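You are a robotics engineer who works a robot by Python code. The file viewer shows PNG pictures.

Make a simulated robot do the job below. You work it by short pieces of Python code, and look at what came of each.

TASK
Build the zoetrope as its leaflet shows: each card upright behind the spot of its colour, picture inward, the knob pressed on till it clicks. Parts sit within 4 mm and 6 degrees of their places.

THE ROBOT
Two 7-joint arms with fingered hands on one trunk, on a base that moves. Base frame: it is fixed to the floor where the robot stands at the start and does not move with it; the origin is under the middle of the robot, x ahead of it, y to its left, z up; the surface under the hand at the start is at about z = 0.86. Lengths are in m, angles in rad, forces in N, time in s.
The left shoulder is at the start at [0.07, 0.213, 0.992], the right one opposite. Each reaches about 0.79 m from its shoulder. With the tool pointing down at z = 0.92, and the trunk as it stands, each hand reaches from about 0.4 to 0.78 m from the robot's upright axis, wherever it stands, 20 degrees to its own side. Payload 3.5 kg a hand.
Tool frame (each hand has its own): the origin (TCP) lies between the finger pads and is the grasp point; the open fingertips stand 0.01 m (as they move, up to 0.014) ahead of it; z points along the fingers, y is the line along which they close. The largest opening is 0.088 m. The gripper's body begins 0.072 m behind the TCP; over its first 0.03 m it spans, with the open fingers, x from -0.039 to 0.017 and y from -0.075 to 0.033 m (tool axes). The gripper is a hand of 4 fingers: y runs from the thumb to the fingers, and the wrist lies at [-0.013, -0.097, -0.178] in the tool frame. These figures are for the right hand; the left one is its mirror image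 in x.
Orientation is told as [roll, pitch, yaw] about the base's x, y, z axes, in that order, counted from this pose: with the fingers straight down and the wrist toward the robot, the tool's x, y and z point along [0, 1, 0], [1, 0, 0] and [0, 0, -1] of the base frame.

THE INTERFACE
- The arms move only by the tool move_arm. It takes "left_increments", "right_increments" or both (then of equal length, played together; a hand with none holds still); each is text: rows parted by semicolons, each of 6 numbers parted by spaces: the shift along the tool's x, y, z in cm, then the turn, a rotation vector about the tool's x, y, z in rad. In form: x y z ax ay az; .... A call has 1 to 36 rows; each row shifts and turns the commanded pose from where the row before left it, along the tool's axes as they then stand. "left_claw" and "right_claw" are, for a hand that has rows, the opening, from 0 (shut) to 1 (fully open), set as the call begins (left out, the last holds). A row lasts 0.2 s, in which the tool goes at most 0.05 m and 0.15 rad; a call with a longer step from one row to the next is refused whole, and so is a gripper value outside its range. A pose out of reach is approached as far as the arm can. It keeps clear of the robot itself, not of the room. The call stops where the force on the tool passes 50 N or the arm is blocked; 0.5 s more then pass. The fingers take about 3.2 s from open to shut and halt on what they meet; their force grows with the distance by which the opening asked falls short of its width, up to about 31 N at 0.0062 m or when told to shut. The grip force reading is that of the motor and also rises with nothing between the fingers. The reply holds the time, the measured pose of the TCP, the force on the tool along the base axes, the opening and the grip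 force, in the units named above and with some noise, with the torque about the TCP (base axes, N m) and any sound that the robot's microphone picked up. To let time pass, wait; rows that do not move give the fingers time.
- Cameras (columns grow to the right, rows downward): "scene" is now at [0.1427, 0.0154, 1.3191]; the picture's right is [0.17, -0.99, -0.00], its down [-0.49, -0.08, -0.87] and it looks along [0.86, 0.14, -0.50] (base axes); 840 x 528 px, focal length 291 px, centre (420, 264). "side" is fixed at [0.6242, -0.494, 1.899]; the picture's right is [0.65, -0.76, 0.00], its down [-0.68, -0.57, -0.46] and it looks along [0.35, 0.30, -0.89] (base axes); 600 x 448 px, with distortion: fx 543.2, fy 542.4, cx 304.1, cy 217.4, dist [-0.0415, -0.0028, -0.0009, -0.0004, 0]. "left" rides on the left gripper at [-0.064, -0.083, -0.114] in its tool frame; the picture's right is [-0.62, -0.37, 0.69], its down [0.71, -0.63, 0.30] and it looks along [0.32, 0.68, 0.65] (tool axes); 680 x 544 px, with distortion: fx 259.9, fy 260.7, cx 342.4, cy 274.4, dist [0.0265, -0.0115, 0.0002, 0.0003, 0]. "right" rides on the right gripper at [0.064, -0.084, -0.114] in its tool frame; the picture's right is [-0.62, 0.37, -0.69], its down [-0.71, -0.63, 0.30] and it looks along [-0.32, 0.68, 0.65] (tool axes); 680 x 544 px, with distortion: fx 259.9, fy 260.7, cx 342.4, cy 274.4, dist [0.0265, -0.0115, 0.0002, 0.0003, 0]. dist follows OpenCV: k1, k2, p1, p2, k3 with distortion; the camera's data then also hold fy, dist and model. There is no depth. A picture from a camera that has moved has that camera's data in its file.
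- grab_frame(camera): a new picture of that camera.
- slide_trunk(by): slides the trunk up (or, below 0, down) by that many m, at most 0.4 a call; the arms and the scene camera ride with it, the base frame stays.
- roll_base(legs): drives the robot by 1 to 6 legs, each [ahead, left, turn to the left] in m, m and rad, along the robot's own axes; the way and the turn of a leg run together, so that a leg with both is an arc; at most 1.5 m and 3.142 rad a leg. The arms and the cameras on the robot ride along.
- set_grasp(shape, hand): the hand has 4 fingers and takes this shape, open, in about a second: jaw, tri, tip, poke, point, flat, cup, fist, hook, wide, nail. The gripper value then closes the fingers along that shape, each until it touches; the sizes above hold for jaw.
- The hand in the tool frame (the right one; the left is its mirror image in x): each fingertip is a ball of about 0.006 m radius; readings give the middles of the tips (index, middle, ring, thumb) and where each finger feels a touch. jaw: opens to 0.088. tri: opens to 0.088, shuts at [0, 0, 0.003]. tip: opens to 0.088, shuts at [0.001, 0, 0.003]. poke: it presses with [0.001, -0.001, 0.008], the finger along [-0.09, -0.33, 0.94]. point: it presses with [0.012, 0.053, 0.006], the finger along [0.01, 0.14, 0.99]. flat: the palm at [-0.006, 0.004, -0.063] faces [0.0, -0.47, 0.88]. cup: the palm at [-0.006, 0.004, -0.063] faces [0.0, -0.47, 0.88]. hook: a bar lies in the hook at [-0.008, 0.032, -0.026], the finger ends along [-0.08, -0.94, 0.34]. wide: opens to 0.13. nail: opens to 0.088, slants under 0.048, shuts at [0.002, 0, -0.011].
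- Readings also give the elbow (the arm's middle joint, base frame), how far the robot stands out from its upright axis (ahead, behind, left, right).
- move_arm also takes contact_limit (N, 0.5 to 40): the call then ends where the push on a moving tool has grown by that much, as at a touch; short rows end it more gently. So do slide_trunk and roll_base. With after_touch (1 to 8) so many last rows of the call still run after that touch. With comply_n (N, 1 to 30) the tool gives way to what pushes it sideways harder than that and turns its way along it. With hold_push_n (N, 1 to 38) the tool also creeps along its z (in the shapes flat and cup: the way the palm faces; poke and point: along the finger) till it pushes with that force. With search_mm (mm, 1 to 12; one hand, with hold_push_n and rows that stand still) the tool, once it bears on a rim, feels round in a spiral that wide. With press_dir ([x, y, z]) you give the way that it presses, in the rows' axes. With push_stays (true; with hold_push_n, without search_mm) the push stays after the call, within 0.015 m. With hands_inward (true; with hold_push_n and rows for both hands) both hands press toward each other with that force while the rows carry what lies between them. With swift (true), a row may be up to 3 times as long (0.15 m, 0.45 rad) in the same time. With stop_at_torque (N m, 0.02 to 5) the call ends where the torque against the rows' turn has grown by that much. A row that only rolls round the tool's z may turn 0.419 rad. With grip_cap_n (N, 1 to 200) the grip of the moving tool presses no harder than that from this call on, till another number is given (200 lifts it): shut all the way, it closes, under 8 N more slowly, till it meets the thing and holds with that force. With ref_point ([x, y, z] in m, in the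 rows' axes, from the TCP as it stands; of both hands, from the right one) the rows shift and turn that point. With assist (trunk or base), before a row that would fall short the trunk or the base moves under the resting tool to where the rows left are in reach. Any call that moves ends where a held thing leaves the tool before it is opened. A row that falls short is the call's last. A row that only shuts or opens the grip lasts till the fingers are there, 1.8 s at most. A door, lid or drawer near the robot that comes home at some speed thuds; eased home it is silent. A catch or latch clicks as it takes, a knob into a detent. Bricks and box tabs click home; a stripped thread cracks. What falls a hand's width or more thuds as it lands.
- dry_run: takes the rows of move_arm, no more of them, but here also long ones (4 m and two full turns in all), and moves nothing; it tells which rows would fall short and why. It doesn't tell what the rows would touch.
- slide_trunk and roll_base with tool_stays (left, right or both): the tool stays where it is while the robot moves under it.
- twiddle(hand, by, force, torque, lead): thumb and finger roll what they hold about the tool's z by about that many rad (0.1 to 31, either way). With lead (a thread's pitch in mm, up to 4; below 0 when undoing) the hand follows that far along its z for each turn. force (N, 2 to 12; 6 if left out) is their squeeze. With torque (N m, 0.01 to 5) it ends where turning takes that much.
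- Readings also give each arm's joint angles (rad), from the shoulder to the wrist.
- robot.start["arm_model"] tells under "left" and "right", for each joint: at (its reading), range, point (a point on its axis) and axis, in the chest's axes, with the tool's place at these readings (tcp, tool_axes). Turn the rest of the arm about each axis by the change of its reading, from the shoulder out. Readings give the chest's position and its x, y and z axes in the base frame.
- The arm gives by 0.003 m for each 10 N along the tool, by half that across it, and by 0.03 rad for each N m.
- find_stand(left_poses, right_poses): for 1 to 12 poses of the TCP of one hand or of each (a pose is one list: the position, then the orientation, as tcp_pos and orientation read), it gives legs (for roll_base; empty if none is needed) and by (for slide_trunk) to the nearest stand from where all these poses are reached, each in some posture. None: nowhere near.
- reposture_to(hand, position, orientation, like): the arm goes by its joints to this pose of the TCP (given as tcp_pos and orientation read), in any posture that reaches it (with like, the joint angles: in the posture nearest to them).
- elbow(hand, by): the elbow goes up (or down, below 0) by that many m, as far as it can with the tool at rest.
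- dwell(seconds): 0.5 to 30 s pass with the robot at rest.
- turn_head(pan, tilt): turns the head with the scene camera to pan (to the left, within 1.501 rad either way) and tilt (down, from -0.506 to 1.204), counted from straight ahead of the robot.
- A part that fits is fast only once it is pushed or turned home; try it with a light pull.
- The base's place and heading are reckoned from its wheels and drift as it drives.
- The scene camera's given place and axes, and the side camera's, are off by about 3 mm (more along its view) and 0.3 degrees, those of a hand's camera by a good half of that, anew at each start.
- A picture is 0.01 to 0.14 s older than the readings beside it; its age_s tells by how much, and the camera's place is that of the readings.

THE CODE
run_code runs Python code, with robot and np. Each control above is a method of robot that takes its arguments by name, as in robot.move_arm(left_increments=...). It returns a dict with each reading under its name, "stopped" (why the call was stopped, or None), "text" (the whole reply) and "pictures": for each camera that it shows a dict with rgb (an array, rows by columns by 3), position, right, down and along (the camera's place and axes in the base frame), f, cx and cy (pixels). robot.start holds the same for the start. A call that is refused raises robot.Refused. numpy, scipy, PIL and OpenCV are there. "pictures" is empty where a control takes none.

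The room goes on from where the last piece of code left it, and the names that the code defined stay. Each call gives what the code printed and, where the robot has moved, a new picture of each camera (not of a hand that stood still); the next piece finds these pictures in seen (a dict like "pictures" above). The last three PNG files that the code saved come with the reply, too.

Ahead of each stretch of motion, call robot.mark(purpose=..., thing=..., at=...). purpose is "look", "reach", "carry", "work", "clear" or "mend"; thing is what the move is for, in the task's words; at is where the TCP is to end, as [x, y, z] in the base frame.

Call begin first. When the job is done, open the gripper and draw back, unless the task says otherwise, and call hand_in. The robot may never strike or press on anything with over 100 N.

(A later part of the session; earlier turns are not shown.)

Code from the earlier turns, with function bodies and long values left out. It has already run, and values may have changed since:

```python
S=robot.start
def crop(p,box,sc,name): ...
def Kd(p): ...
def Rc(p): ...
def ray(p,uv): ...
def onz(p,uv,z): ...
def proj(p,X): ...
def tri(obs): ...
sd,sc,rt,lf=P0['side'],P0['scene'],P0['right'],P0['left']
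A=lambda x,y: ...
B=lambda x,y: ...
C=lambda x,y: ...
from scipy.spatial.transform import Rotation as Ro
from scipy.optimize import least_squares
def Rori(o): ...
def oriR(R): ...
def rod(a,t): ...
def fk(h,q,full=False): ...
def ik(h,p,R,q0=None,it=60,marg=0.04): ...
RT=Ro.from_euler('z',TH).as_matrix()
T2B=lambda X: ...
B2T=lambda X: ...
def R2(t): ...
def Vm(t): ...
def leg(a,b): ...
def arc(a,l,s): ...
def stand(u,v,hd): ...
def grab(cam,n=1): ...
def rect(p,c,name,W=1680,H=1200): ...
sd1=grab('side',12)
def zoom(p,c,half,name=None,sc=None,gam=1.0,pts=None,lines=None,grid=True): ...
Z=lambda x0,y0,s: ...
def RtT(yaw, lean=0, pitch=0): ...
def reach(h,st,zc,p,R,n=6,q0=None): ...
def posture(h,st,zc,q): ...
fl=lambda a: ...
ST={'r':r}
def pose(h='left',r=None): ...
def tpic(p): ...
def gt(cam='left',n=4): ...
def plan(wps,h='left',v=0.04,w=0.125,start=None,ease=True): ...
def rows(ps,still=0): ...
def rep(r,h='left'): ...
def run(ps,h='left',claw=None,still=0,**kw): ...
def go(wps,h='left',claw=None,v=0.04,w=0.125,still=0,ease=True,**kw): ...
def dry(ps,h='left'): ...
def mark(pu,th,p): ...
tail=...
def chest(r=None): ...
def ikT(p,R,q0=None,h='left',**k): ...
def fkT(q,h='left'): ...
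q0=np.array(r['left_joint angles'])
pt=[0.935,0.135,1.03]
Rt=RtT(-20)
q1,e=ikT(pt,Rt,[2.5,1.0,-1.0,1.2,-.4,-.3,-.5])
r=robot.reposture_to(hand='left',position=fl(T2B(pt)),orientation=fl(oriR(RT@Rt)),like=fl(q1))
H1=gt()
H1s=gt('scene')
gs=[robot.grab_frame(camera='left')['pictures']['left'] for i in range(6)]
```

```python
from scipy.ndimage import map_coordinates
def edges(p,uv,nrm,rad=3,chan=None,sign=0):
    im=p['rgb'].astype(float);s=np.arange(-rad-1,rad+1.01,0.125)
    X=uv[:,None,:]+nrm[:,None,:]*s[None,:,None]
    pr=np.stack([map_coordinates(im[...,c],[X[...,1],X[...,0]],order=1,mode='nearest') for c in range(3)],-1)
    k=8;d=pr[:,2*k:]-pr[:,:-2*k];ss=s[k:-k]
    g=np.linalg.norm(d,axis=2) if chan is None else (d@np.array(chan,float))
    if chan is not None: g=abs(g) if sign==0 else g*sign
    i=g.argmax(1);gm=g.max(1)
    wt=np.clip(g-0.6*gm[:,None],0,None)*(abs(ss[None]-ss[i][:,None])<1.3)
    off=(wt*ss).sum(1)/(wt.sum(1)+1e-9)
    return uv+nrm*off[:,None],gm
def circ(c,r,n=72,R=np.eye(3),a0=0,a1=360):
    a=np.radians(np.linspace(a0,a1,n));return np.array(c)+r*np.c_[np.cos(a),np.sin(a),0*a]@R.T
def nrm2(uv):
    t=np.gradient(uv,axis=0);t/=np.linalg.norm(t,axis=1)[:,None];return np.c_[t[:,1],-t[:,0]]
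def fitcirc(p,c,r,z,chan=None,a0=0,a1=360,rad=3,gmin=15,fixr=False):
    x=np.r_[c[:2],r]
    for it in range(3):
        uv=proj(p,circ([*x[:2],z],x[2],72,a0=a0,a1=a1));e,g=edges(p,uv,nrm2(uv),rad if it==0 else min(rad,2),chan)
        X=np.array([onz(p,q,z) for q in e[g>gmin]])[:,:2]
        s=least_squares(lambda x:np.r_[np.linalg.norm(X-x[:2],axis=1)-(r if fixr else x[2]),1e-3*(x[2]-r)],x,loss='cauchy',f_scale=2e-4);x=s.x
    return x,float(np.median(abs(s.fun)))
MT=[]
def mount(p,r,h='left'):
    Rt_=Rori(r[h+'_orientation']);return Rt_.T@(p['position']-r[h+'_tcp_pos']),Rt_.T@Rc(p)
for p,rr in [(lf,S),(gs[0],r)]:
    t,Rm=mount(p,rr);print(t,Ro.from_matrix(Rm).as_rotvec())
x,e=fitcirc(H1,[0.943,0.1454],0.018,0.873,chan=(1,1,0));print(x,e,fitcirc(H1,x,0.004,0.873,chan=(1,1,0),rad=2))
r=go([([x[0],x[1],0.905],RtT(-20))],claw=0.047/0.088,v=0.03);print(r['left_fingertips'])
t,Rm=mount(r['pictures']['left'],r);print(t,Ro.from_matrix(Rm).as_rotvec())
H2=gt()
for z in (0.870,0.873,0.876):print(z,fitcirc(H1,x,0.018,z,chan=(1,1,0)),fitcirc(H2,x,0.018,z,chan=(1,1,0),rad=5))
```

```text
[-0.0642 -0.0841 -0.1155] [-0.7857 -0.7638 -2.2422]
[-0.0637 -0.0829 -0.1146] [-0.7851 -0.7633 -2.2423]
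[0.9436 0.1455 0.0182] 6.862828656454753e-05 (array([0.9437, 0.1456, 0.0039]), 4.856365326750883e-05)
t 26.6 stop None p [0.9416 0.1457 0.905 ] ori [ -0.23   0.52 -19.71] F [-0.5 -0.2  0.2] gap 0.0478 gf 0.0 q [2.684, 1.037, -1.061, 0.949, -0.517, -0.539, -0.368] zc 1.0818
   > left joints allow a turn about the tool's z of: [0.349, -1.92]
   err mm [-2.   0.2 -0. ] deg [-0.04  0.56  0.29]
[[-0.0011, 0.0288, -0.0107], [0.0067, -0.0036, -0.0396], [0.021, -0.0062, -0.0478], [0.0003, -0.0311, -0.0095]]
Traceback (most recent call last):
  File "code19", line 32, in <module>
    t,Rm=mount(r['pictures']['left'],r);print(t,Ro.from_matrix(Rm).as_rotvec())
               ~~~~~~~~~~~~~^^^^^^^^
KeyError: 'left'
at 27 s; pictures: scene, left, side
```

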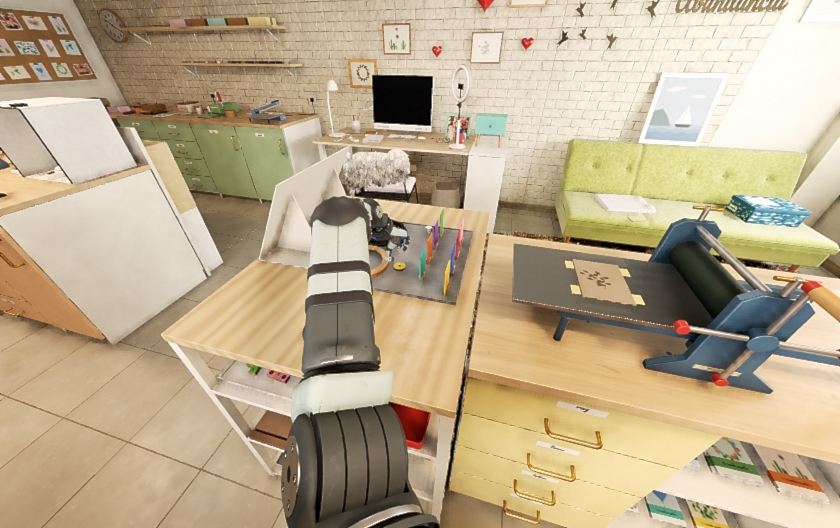

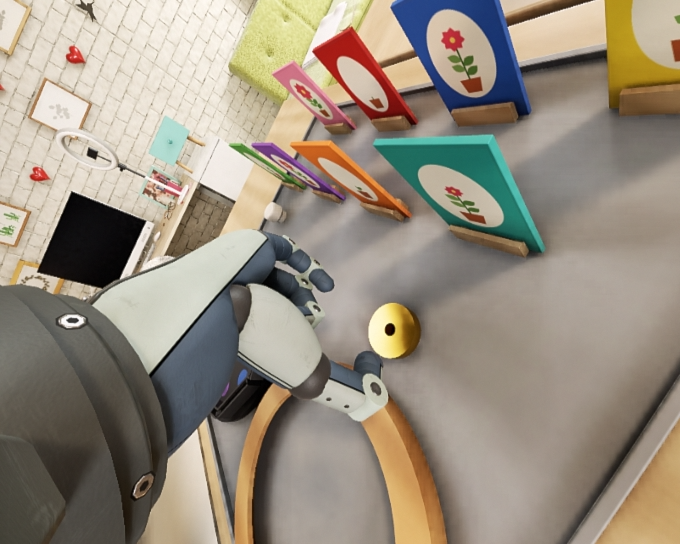

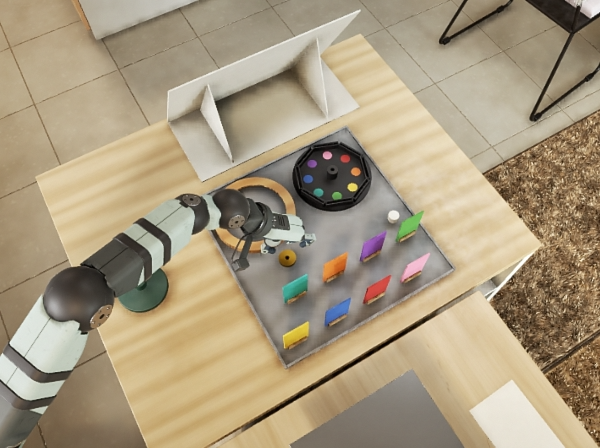

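```python
g=grab('left',4);H2=tpic(g)
MT=[mount(lf,S),mount(rt,S,'right'),mount(g,r)]
print(MT[-1][0],Ro.from_matrix(MT[-1][1]).as_rotvec(),MT[1][0])
RM=Ro.from_rotvec([-0.7854,-0.7635,-2.2422]).as_matrix();TM=np.array([-0.064,-0.0835,-0.1143])
def cpose(p):
    R=Rc(p)@RM.T;return p['position']-R@TM,R
print(cpose(H2)[0],np.degrees(oriR(cpose(H2)[1])))
for z in (0.870,0.873,0.876):print(z,fitcirc(H1,x,0.004,z,chan=(1,1,0),rad=2),fitcirc(H2,onz(H2,(389.5,329),z),0.004,z,chan=(1,1,0),rad=2),fitcirc(H1,x,0.018,z,chan=(1,1,0))[0][2],fitcirc(H2,onz(H2,(389.5,329),z),0.018,z,chan=(1,1,-1))[0][2])
def tips(p,r=None):
    r=r or ST['r'];c,R=cpose(p);return np.array(r['left_fingertips'])@R.T+c
def ball(p,c,rad=0.006):
    v=c-p['position'];v/=np.linalg.norm(v);a=np.cross(v,[0,0,1]);a/=np.linalg.norm(a);return proj(p,circ(c,rad,40,np.c_[a,np.cross(v,a),v]))
zoom(H2,(365,330),75,'a.png',7,gam=.7,lines=[ball(H2,t) for t in tips(H2)[[0,3]]]+[proj(H2,circ([x[0],x[1],z],.018)) for z in (.873,.866)])
```

```text
[-0.0636 -0.0834 -0.114 ] [-0.7842 -0.7625 -2.2418] [ 0.0643 -0.0834 -0.1155]
[0.9417 0.1459 0.9046] [ -0.2432   0.578  -19.7592]
0.87 (array([0.9449, 0.1461, 0.004 ]), 4.892258959539927e-05) (array([0.9435, 0.145 , 0.0042]), 5.9190665328804834e-05) 0.018411659475298894 0.018495269424716985
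0.873 (array([0.9437, 0.1456, 0.0039]), 4.856365326750883e-05) (array([0.9415, 0.1444, 0.0041]), 5.801140461376888e-05) 0.018209793139304067 0.018125341179165127
0.876 (array([0.9425, 0.1451, 0.0039]), 4.814674127018087e-05) (array([0.9395, 0.1438, 0.004 ]), 5.683297912042768e-05) 0.018007928484644494 0.017755406517978516
a.png x0,y0,sc 290 255 7
at 27 s; pictures: a.png
```

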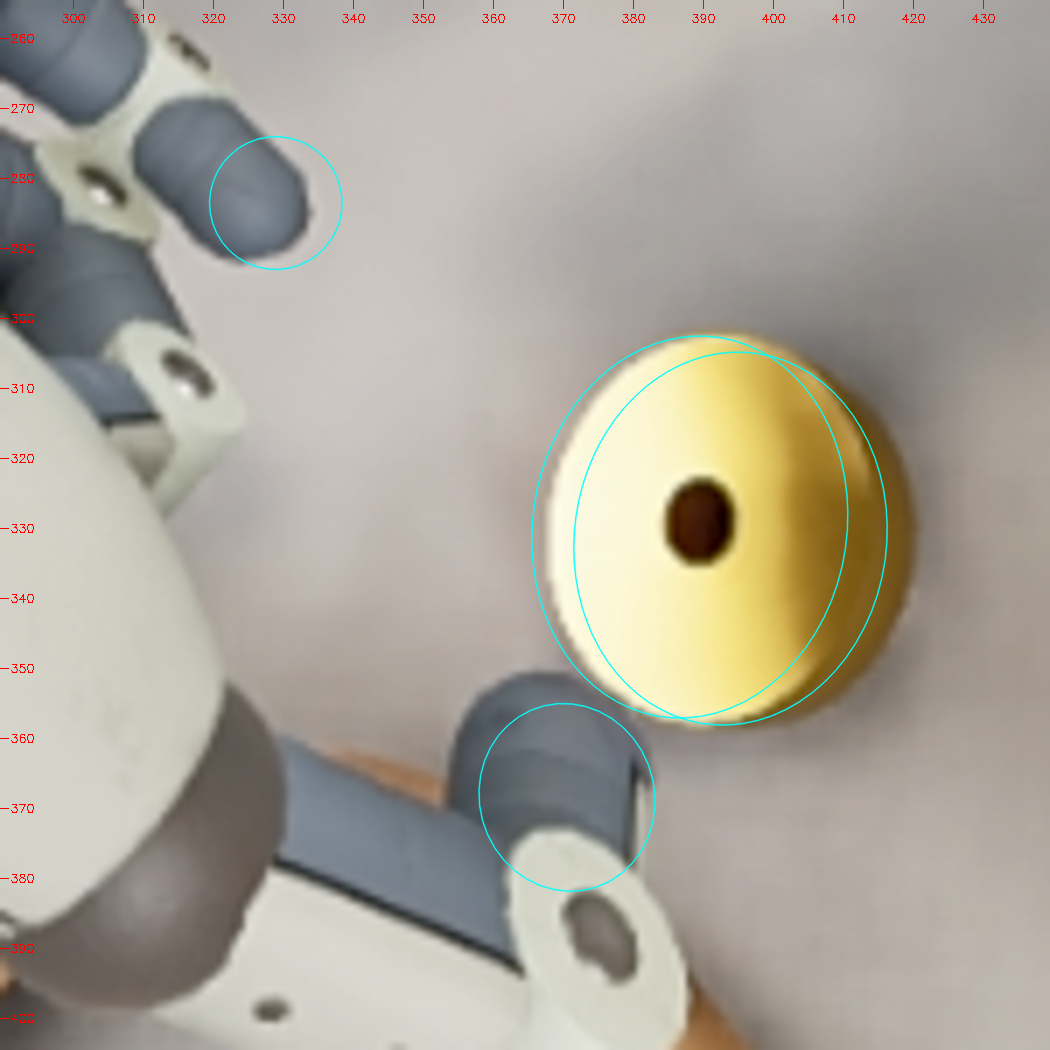

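```python
r=go([([0.9438,0.1450,0.866],RtT(-20))],v=0.015,contact_limit=4)
r=run([pose()],still=5,hold_push_n=3)
H3=gt();print(r['left_fingertips'])
zoom(H3,(350,320),75,'a.png',7,gam=.7,lines=[ball(H3,t) for t in tips(H3)[[0,3]]])
```

```text
t 28.8 stop None p [0.9446 0.1456 0.8667] ori [  0.29  -0.23 -20.17] F [0.8 0.3 0.7] gap 0.0472 gf 0.0 q [2.59, 1.098, -0.984, 0.944, -0.504, -0.463, -0.412] zc 1.0818
   > left joints allow a turn about the tool's z of: [0.349, -1.92]
   err mm [0.8 0.6 0.7] deg [ 0.19 -0.31 -0.17]
t 30.2 stop None p [0.9432 0.1455 0.8631] ori [  0.4   -0.17 -20.23] F [0.4 0.7 3.6] gap 0.0467 gf 0.0 q [2.574, 1.108, -0.969, 0.939, -0.503, -0.457, -0.415] zc 1.0819
   > left_mean force: [-0.17, -0.14, 1.06]
   > left_touch: [-, -, -, [0.0028, -0.0265, -0.004]]
   > right_mean force: [0.06, 0.2, -0.17]
   > left joints allow a turn about the tool's z of: [0.349, -1.92]
[[-0.0011, 0.0288, -0.0107], [0.0067, -0.0036, -0.0396], [0.021, -0.0062, -0.0478], [-0.0001, -0.0301, -0.0113]]
a.png x0,y0,sc 275 245 7
at 30 s; pictures: scene, left, side, a.png
```

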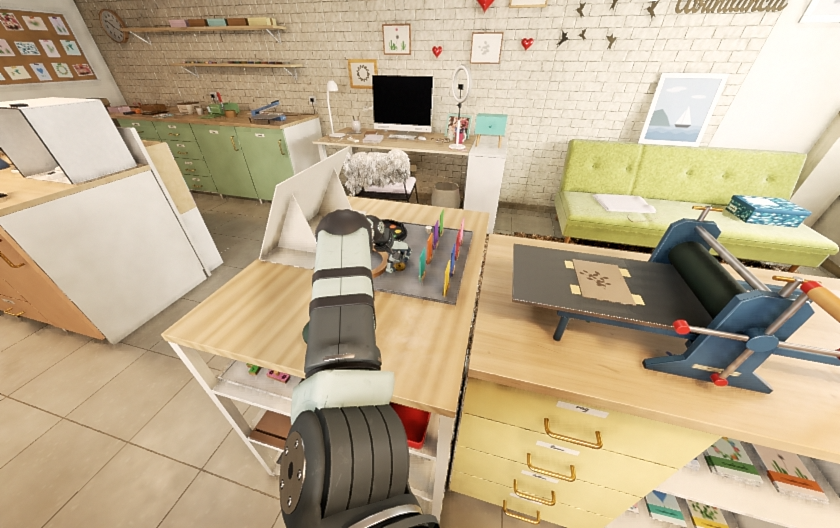

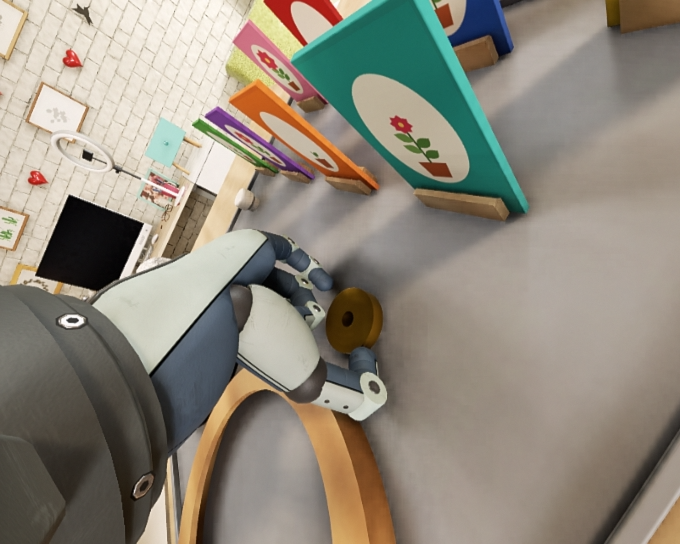

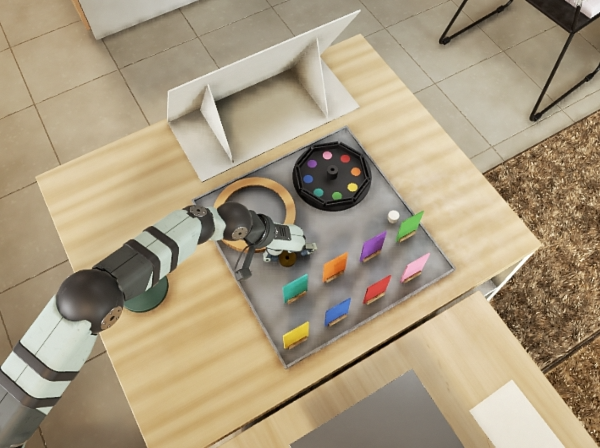

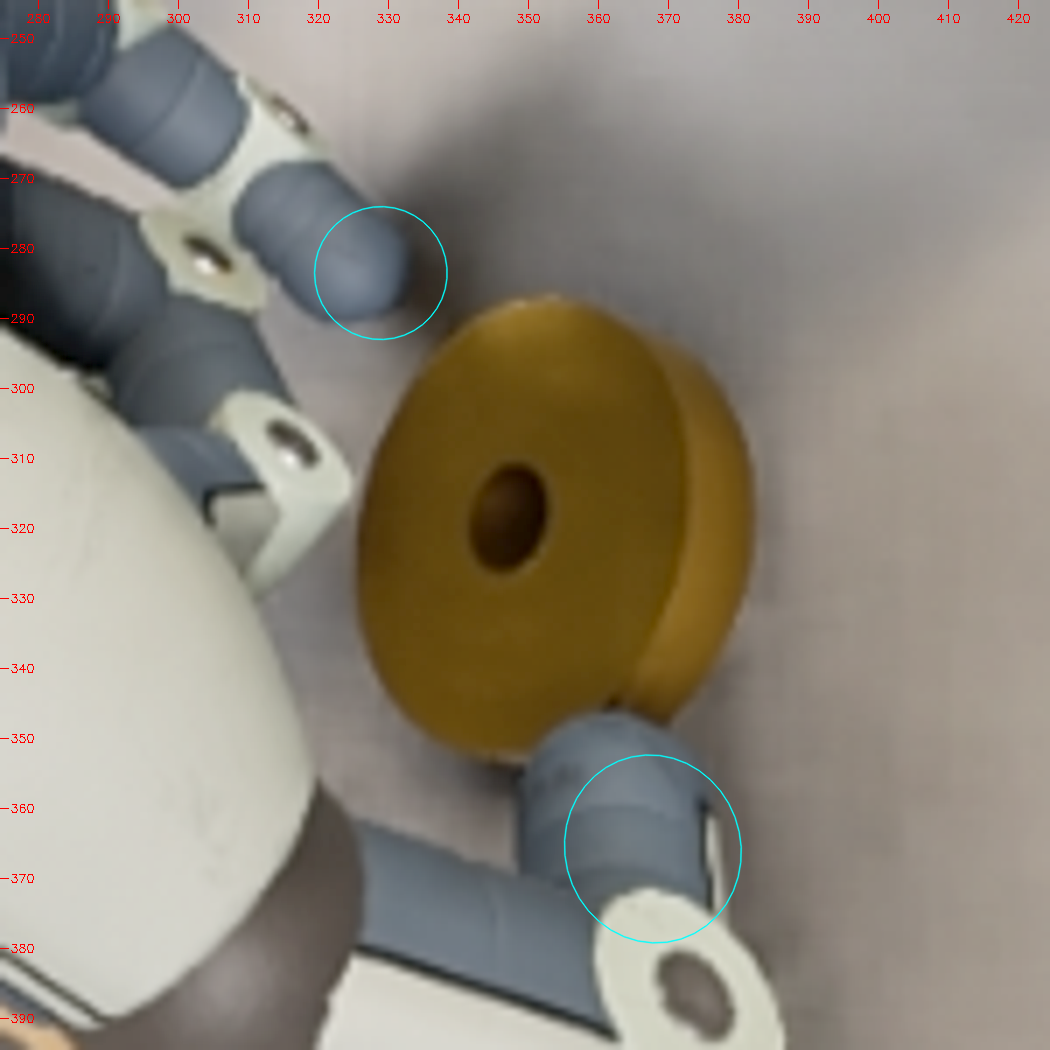

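```python
s3=gt('side',10)
zoom(s3,(290,255),32,'a.png',16,gam=.7,lines=[ball(s3,t) for t in tips(H3)[[0,3]]])
for z in (0.872,0.875):
    x3,e=fitcirc(H3,onz(H3,(347,318.5),z),0.004,z,rad=2);c,R=cpose(H3);print(z,x3,R.T@(np.r_[x3[:2],z]-c))
```

```text
a.png x0,y0,sc 258 223 16
0.872 [0.9433 0.146  0.0044] [-0.0009 -0.0005 -0.01  ]
0.875 [0.9404 0.1451 0.0042] [-0.0028 -0.0029 -0.013 ]
at 30 s; pictures: a.png
```

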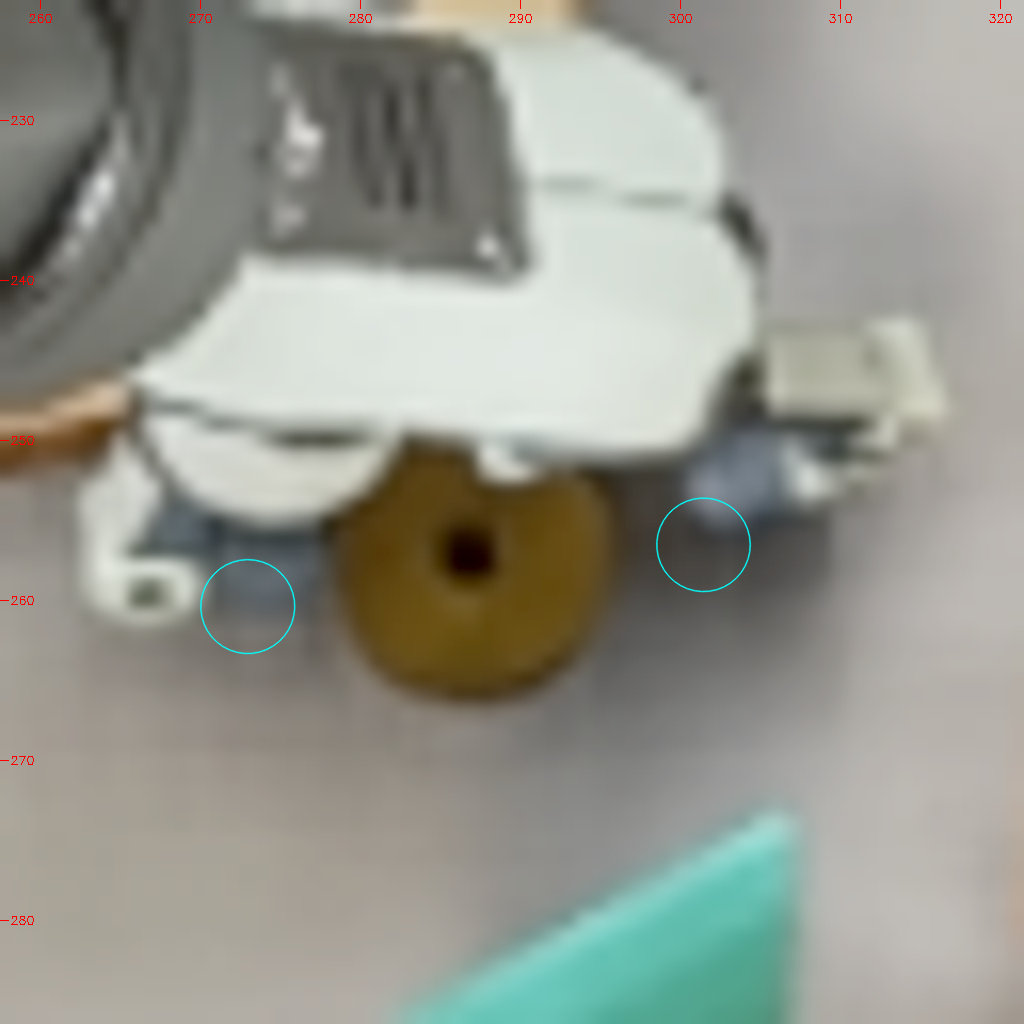

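```python
p,R=pose()
r=run([(p,R),(p+R@[-0.002,-0.001,0],R)],claw=0,still=8,hold_push_n=2,grip_cap_n=8)
print(r['left_fingertips'])
H4=gt()
zoom(H4,(350,320),75,'a.png',7,gam=.7,lines=[ball(H4,t) for t in tips(H4)[[0,3]]])
```

```text
t 32.5 stop None p [0.9425 0.1435 0.8629] ori [  0.29  -0.11 -20.28] F [ 0.1 -0.6  1.9] gap 0.0279 gf 8.0 q [2.581, 1.1, -0.979, 0.956, -0.504, -0.445, -0.415] zc 1.0818
   > left_mean force: [-0.03, 0.24, 2.15]
   > left_touch: [[-0.002, 0.0154, -0.0095], -, -, [-0.0007, -0.0183, -0.0089]]
   > right_mean force: [-0.02, -0.09, -0.16]
   > left joints allow a turn about the tool's z of: [0.349, -1.92]
   err mm [ 0.9 -0.5 -0.2] deg [-0.09  0.09 -0.06]
[[-0.0018, 0.0192, -0.0116], [0.0073, -0.0024, -0.0473], [0.0201, -0.0052, -0.0534], [-0.001, -0.0224, -0.0112]]
a.png x0,y0,sc 275 245 7
at 32 s; pictures: scene, left, side, a.png
```

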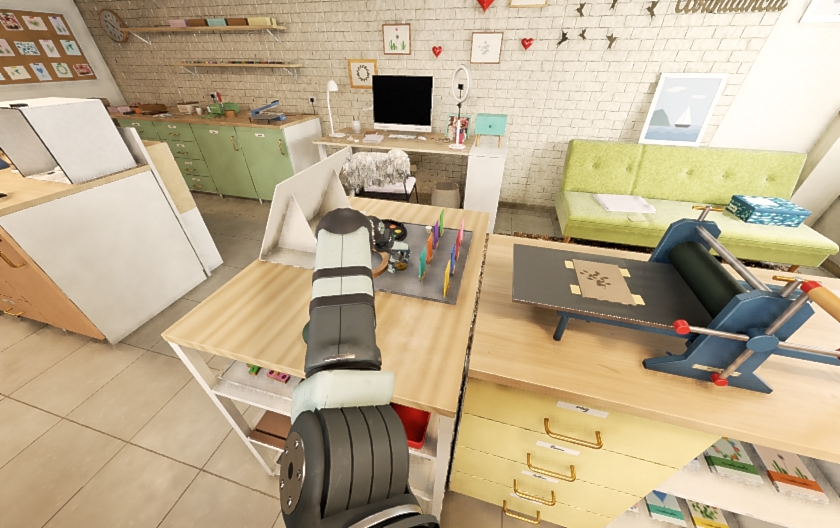

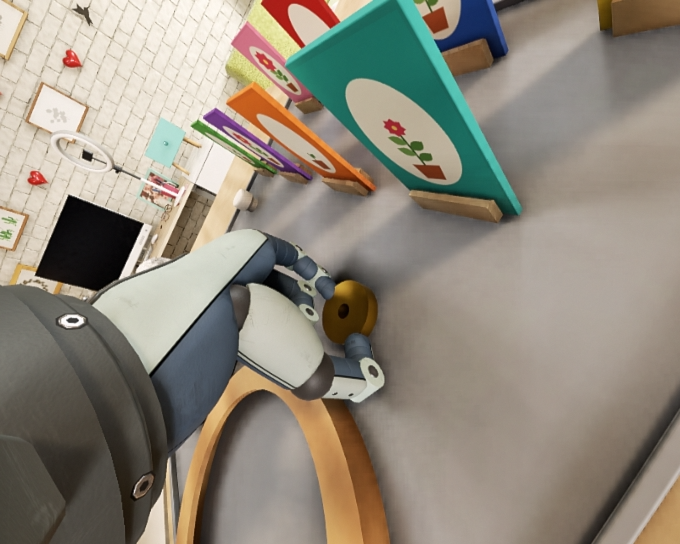

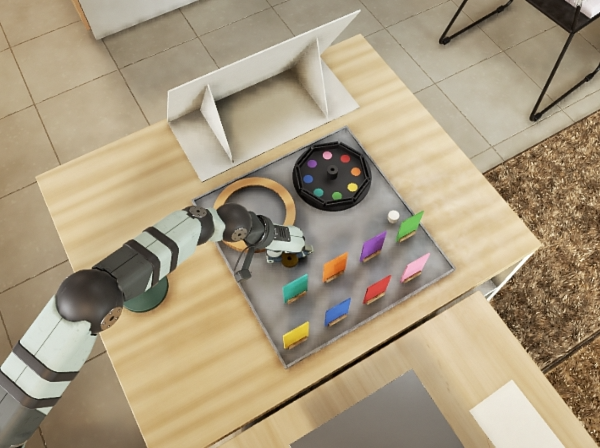

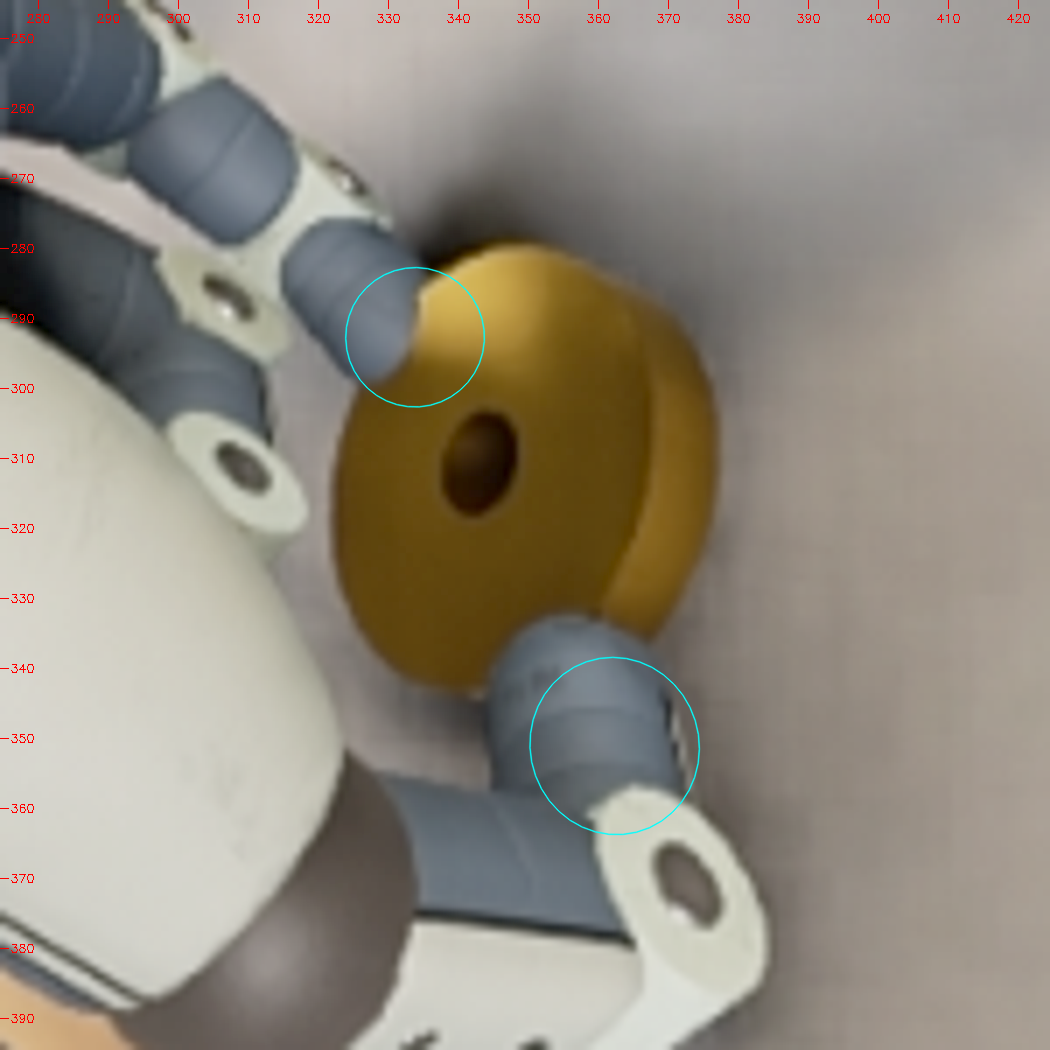

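```python
p,R=pose()
for yaw in (20,45,65):
    ps=[(p,R),(p+[0,0,.008],R),(p+[0,0,.018],R)]
    ps+=plan([(p+[-0.01,0.005,0.07],R),([0.80,0.21,1.0],RtT((yaw-20)/2)),([0.66,0.238,0.99],RtT(yaw))],start=ps[-1])[1:]
    dry(ps+[(np.array([0.66,0.238,0.91]),RtT(yaw))]);print(ikT([0.66,0.238,0.95],RtT(yaw)))
```

```text
14 rows: every row is in reach
left fingertips at the last pose, as now bent (base frame): [[0.72, -0.002, 0.918], [0.699, 0.007, 0.955], [0.696, 0.021, 0.961], [0.679, -0.002, 0.918]]
(array([ 2.9271,  0.3766, -1.8739,  2.2204, -0.62  ,  0.0191, -0.3328]), np.float64(7.180528107353542e-06))
16 rows: every row is in reach
left fingertips at the last pose, as now bent (base frame): [[0.719, 0.006, 0.918], [0.697, 0.005, 0.955], [0.688, 0.016, 0.961], [0.682, -0.011, 0.918]]
(array([ 2.8562,  0.2828, -1.642 ,  2.2747, -0.2186,  0.0587,  0.2039]), np.float64(3.538135178588233e-06))
18 rows: every row is in reach
left fingertips at the last pose, as now bent (base frame): [[0.716, 0.011, 0.918], [0.695, 0.003, 0.956], [0.683, 0.011, 0.962], [0.686, -0.017, 0.919]]
(array([ 2.8066,  0.2637, -1.4584,  2.2438,  0.0736, -0.0653,  0.6323]), np.float64(4.381207155234947e-06))
at 32 s; pictures: scene, side
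```

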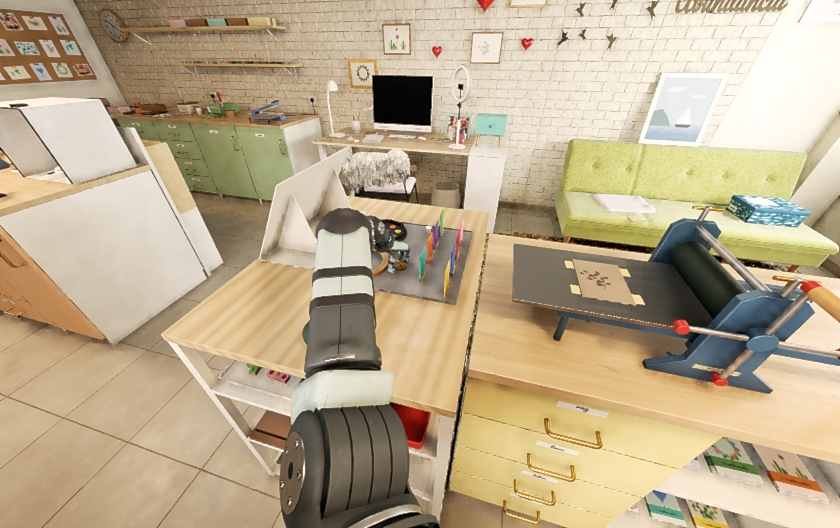

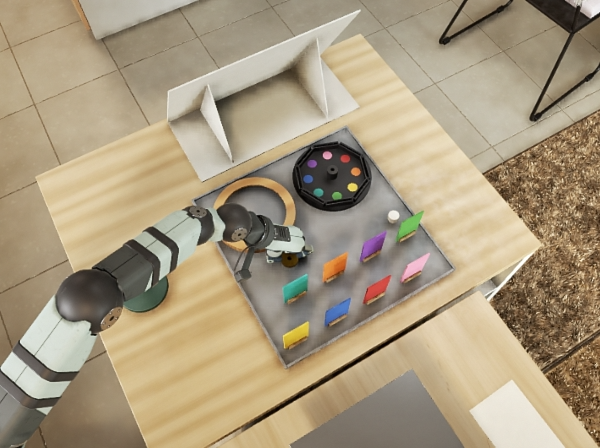

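```python
mark('carry','washer',[0.66,0.238,0.905])
p,R=pose()
ps=[(p,R),(p+[0,0,.008],R),(p+[0,0,.018],R)]
ps+=plan([(p+[-0.01,0.005,0.07],R),([0.81,0.20,1.0],RtT(-3)),([0.675,0.236,1.0],RtT(15))],start=ps[-1])[1:]
r=run(ps,still=1)
H5=gt();s5=gt('side',10)
zoom(H5,(380,340),75,'a.png',7,gam=.7)
```

```text
t 35.8 stop None p [0.6746 0.2379 0.9972] ori [-0.34 -0.11 14.9 ] F [ 0.2 -1.  -0.9] gap 0.0278 gf 8.2 q [2.724, 0.384, -2.039, 2.098, -0.984, -0.113, -0.253] zc 1.0816
   > left_touch: [[-0.0025, 0.0164, -0.0112], -, -, [-0.0015, -0.0182, -0.0095]]
   > left joints allow a turn about the tool's z of: [0.698, -4.014]
   err mm [-0.4  1.9 -2.8] deg [-0.3 -0.2 -0.1]
a.png x0,y0,sc 305 265 7
at 36 s; pictures: scene, left, side, a.png
```

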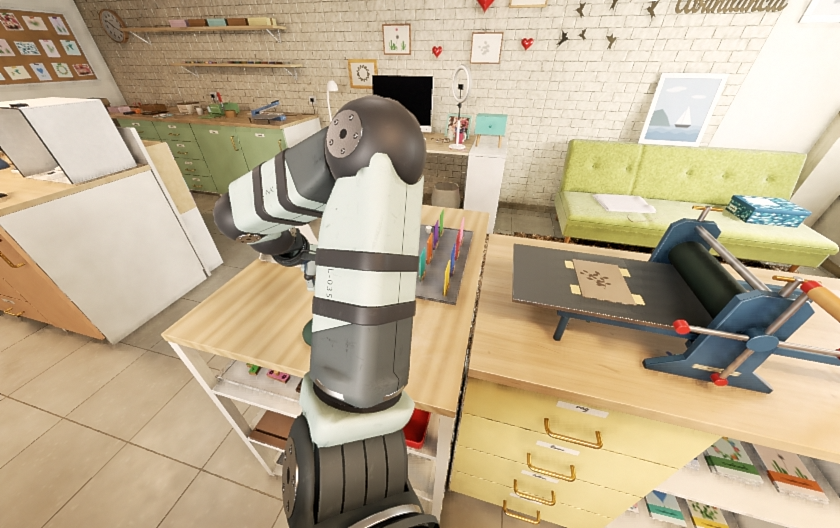

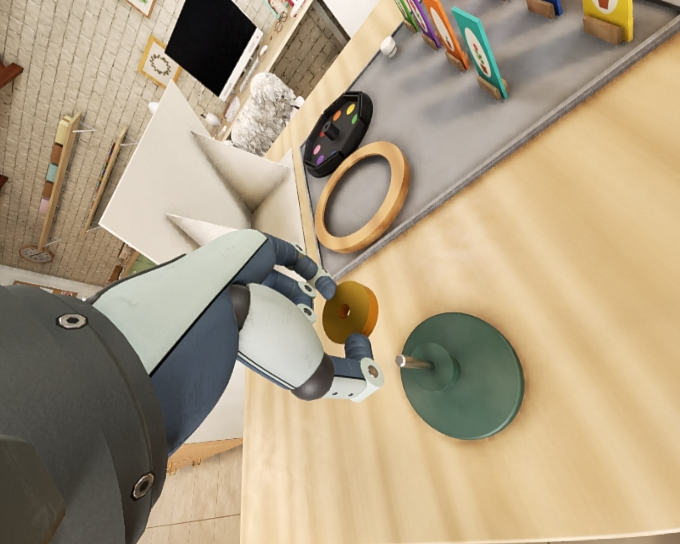

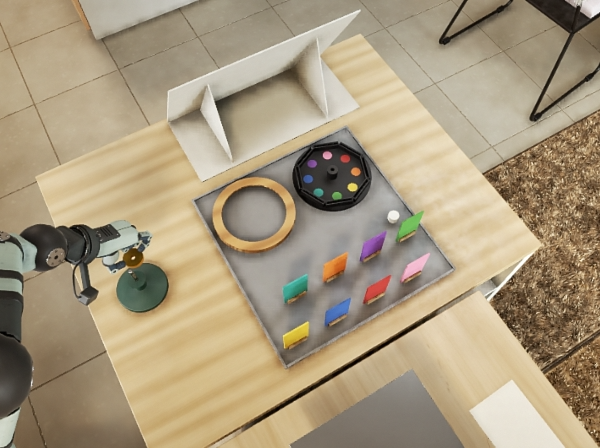

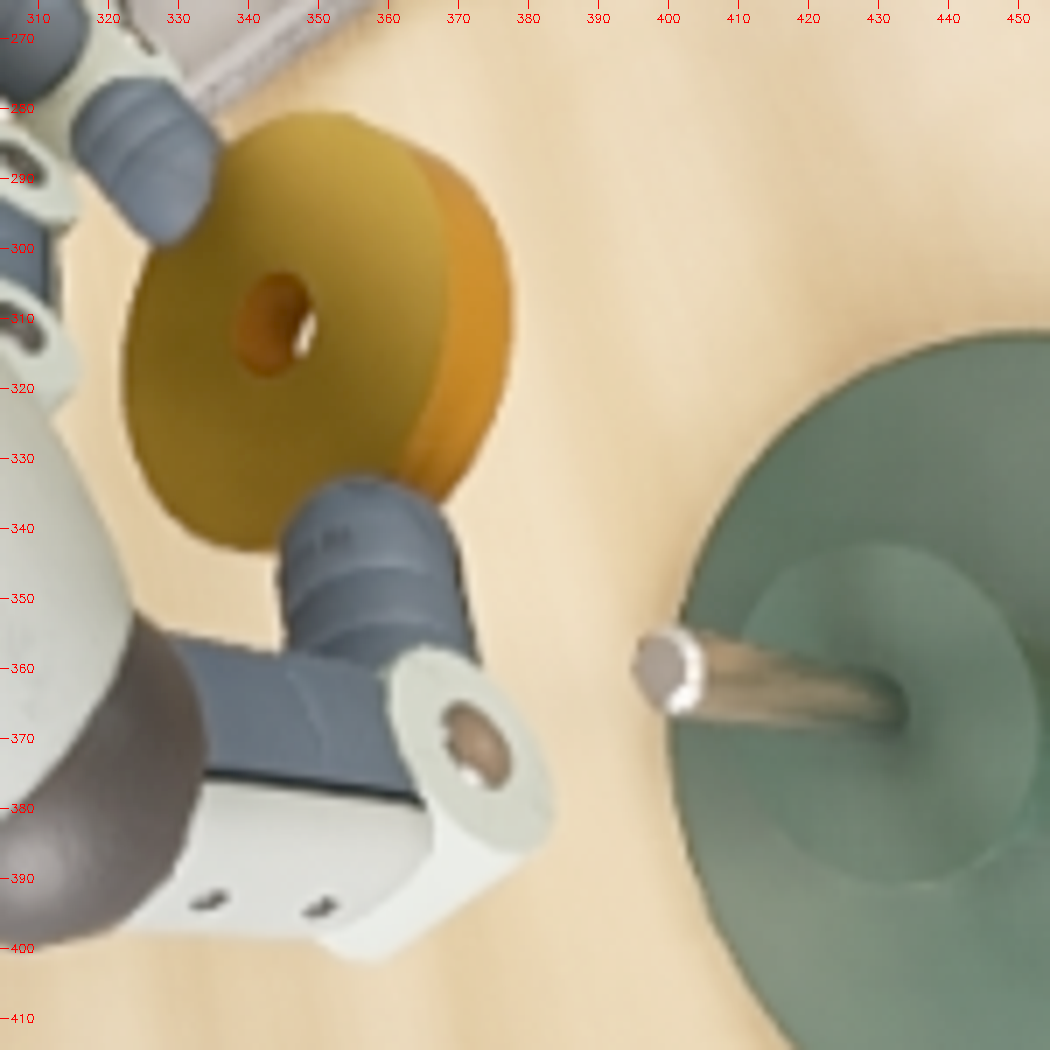

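```python
def toolpic(p):
    q=dict(p);q['position']=TM.copy();q['right'],q['down'],q['along']=RM.T;return q
pin=onz(H5,(398.4,360),0.953);print(pin,onz(H5,(398.4,360),0.951))
for z in (-0.009,-0.011,-0.013):
    T5=toolpic(H5);c0=onz(T5,(343.5,311),z)
    print(z,c0,[fitcirc(T5,c0,0.018,z,a0=a,a1=b_,rad=2,gmin=8) for a,b_ in((-60,215),)])
wh=onz(T5,(343.5,311),-0.011)
Rn=RtT(40)
r=go([(np.r_[(pin-Rn@wh)[:2],0.963],Rn)],v=0.02,still=1)
H6=gt();s6=gt('side',10)
zoom(H6,(365,325),55,'a.png',9,gam=.7);zoom(s6,(130,272),32,'b.png',14,gam=.7);zoom(sd1,(130,272),32,'c.png',14,gam=.7)
```

```text
[0.6582 0.2447 0.953 ] [0.6588 0.2458 0.951 ]
-0.009 [-0.0005  0.0059 -0.009 ] [(array([-0.0005,  0.006 ,  0.0185]), 0.00010006757268159194)]
-0.011 [-0.0017  0.0042 -0.011 ] [(array([-0.0017,  0.0043,  0.0181]), 9.83416274832026e-05)]
-0.013 [-0.0029  0.0025 -0.013 ] [(array([-0.0029,  0.0026,  0.0178]), 9.59925797736072e-05)]
t 37.2 stop None p [0.6528 0.2404 0.9633] ori [ 0.11  0.23 40.22] F [ 0.2  0.2 -1.9] gap 0.0278 gf 8.0 q [2.505, 0.354, -1.927, 2.262, -0.789, 0.058, 0.152] zc 1.0823
   > left_touch: [[-0.0014, 0.0162, -0.0105], -, -, [-0.0008, -0.018, -0.0101]]
   > left joints allow a turn about the tool's z of: [1.222, -2.793]
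   err mm [-1.  -2.8  0.3] deg [-0.06  0.25  0.22]
a.png x0,y0,sc 310 270 9
b.png x0,y0,sc 98 240 14
c.png x0,y0,sc 98 240 14
at 37 s; pictures: scene, left, side, a.png, b.png, c.png
```

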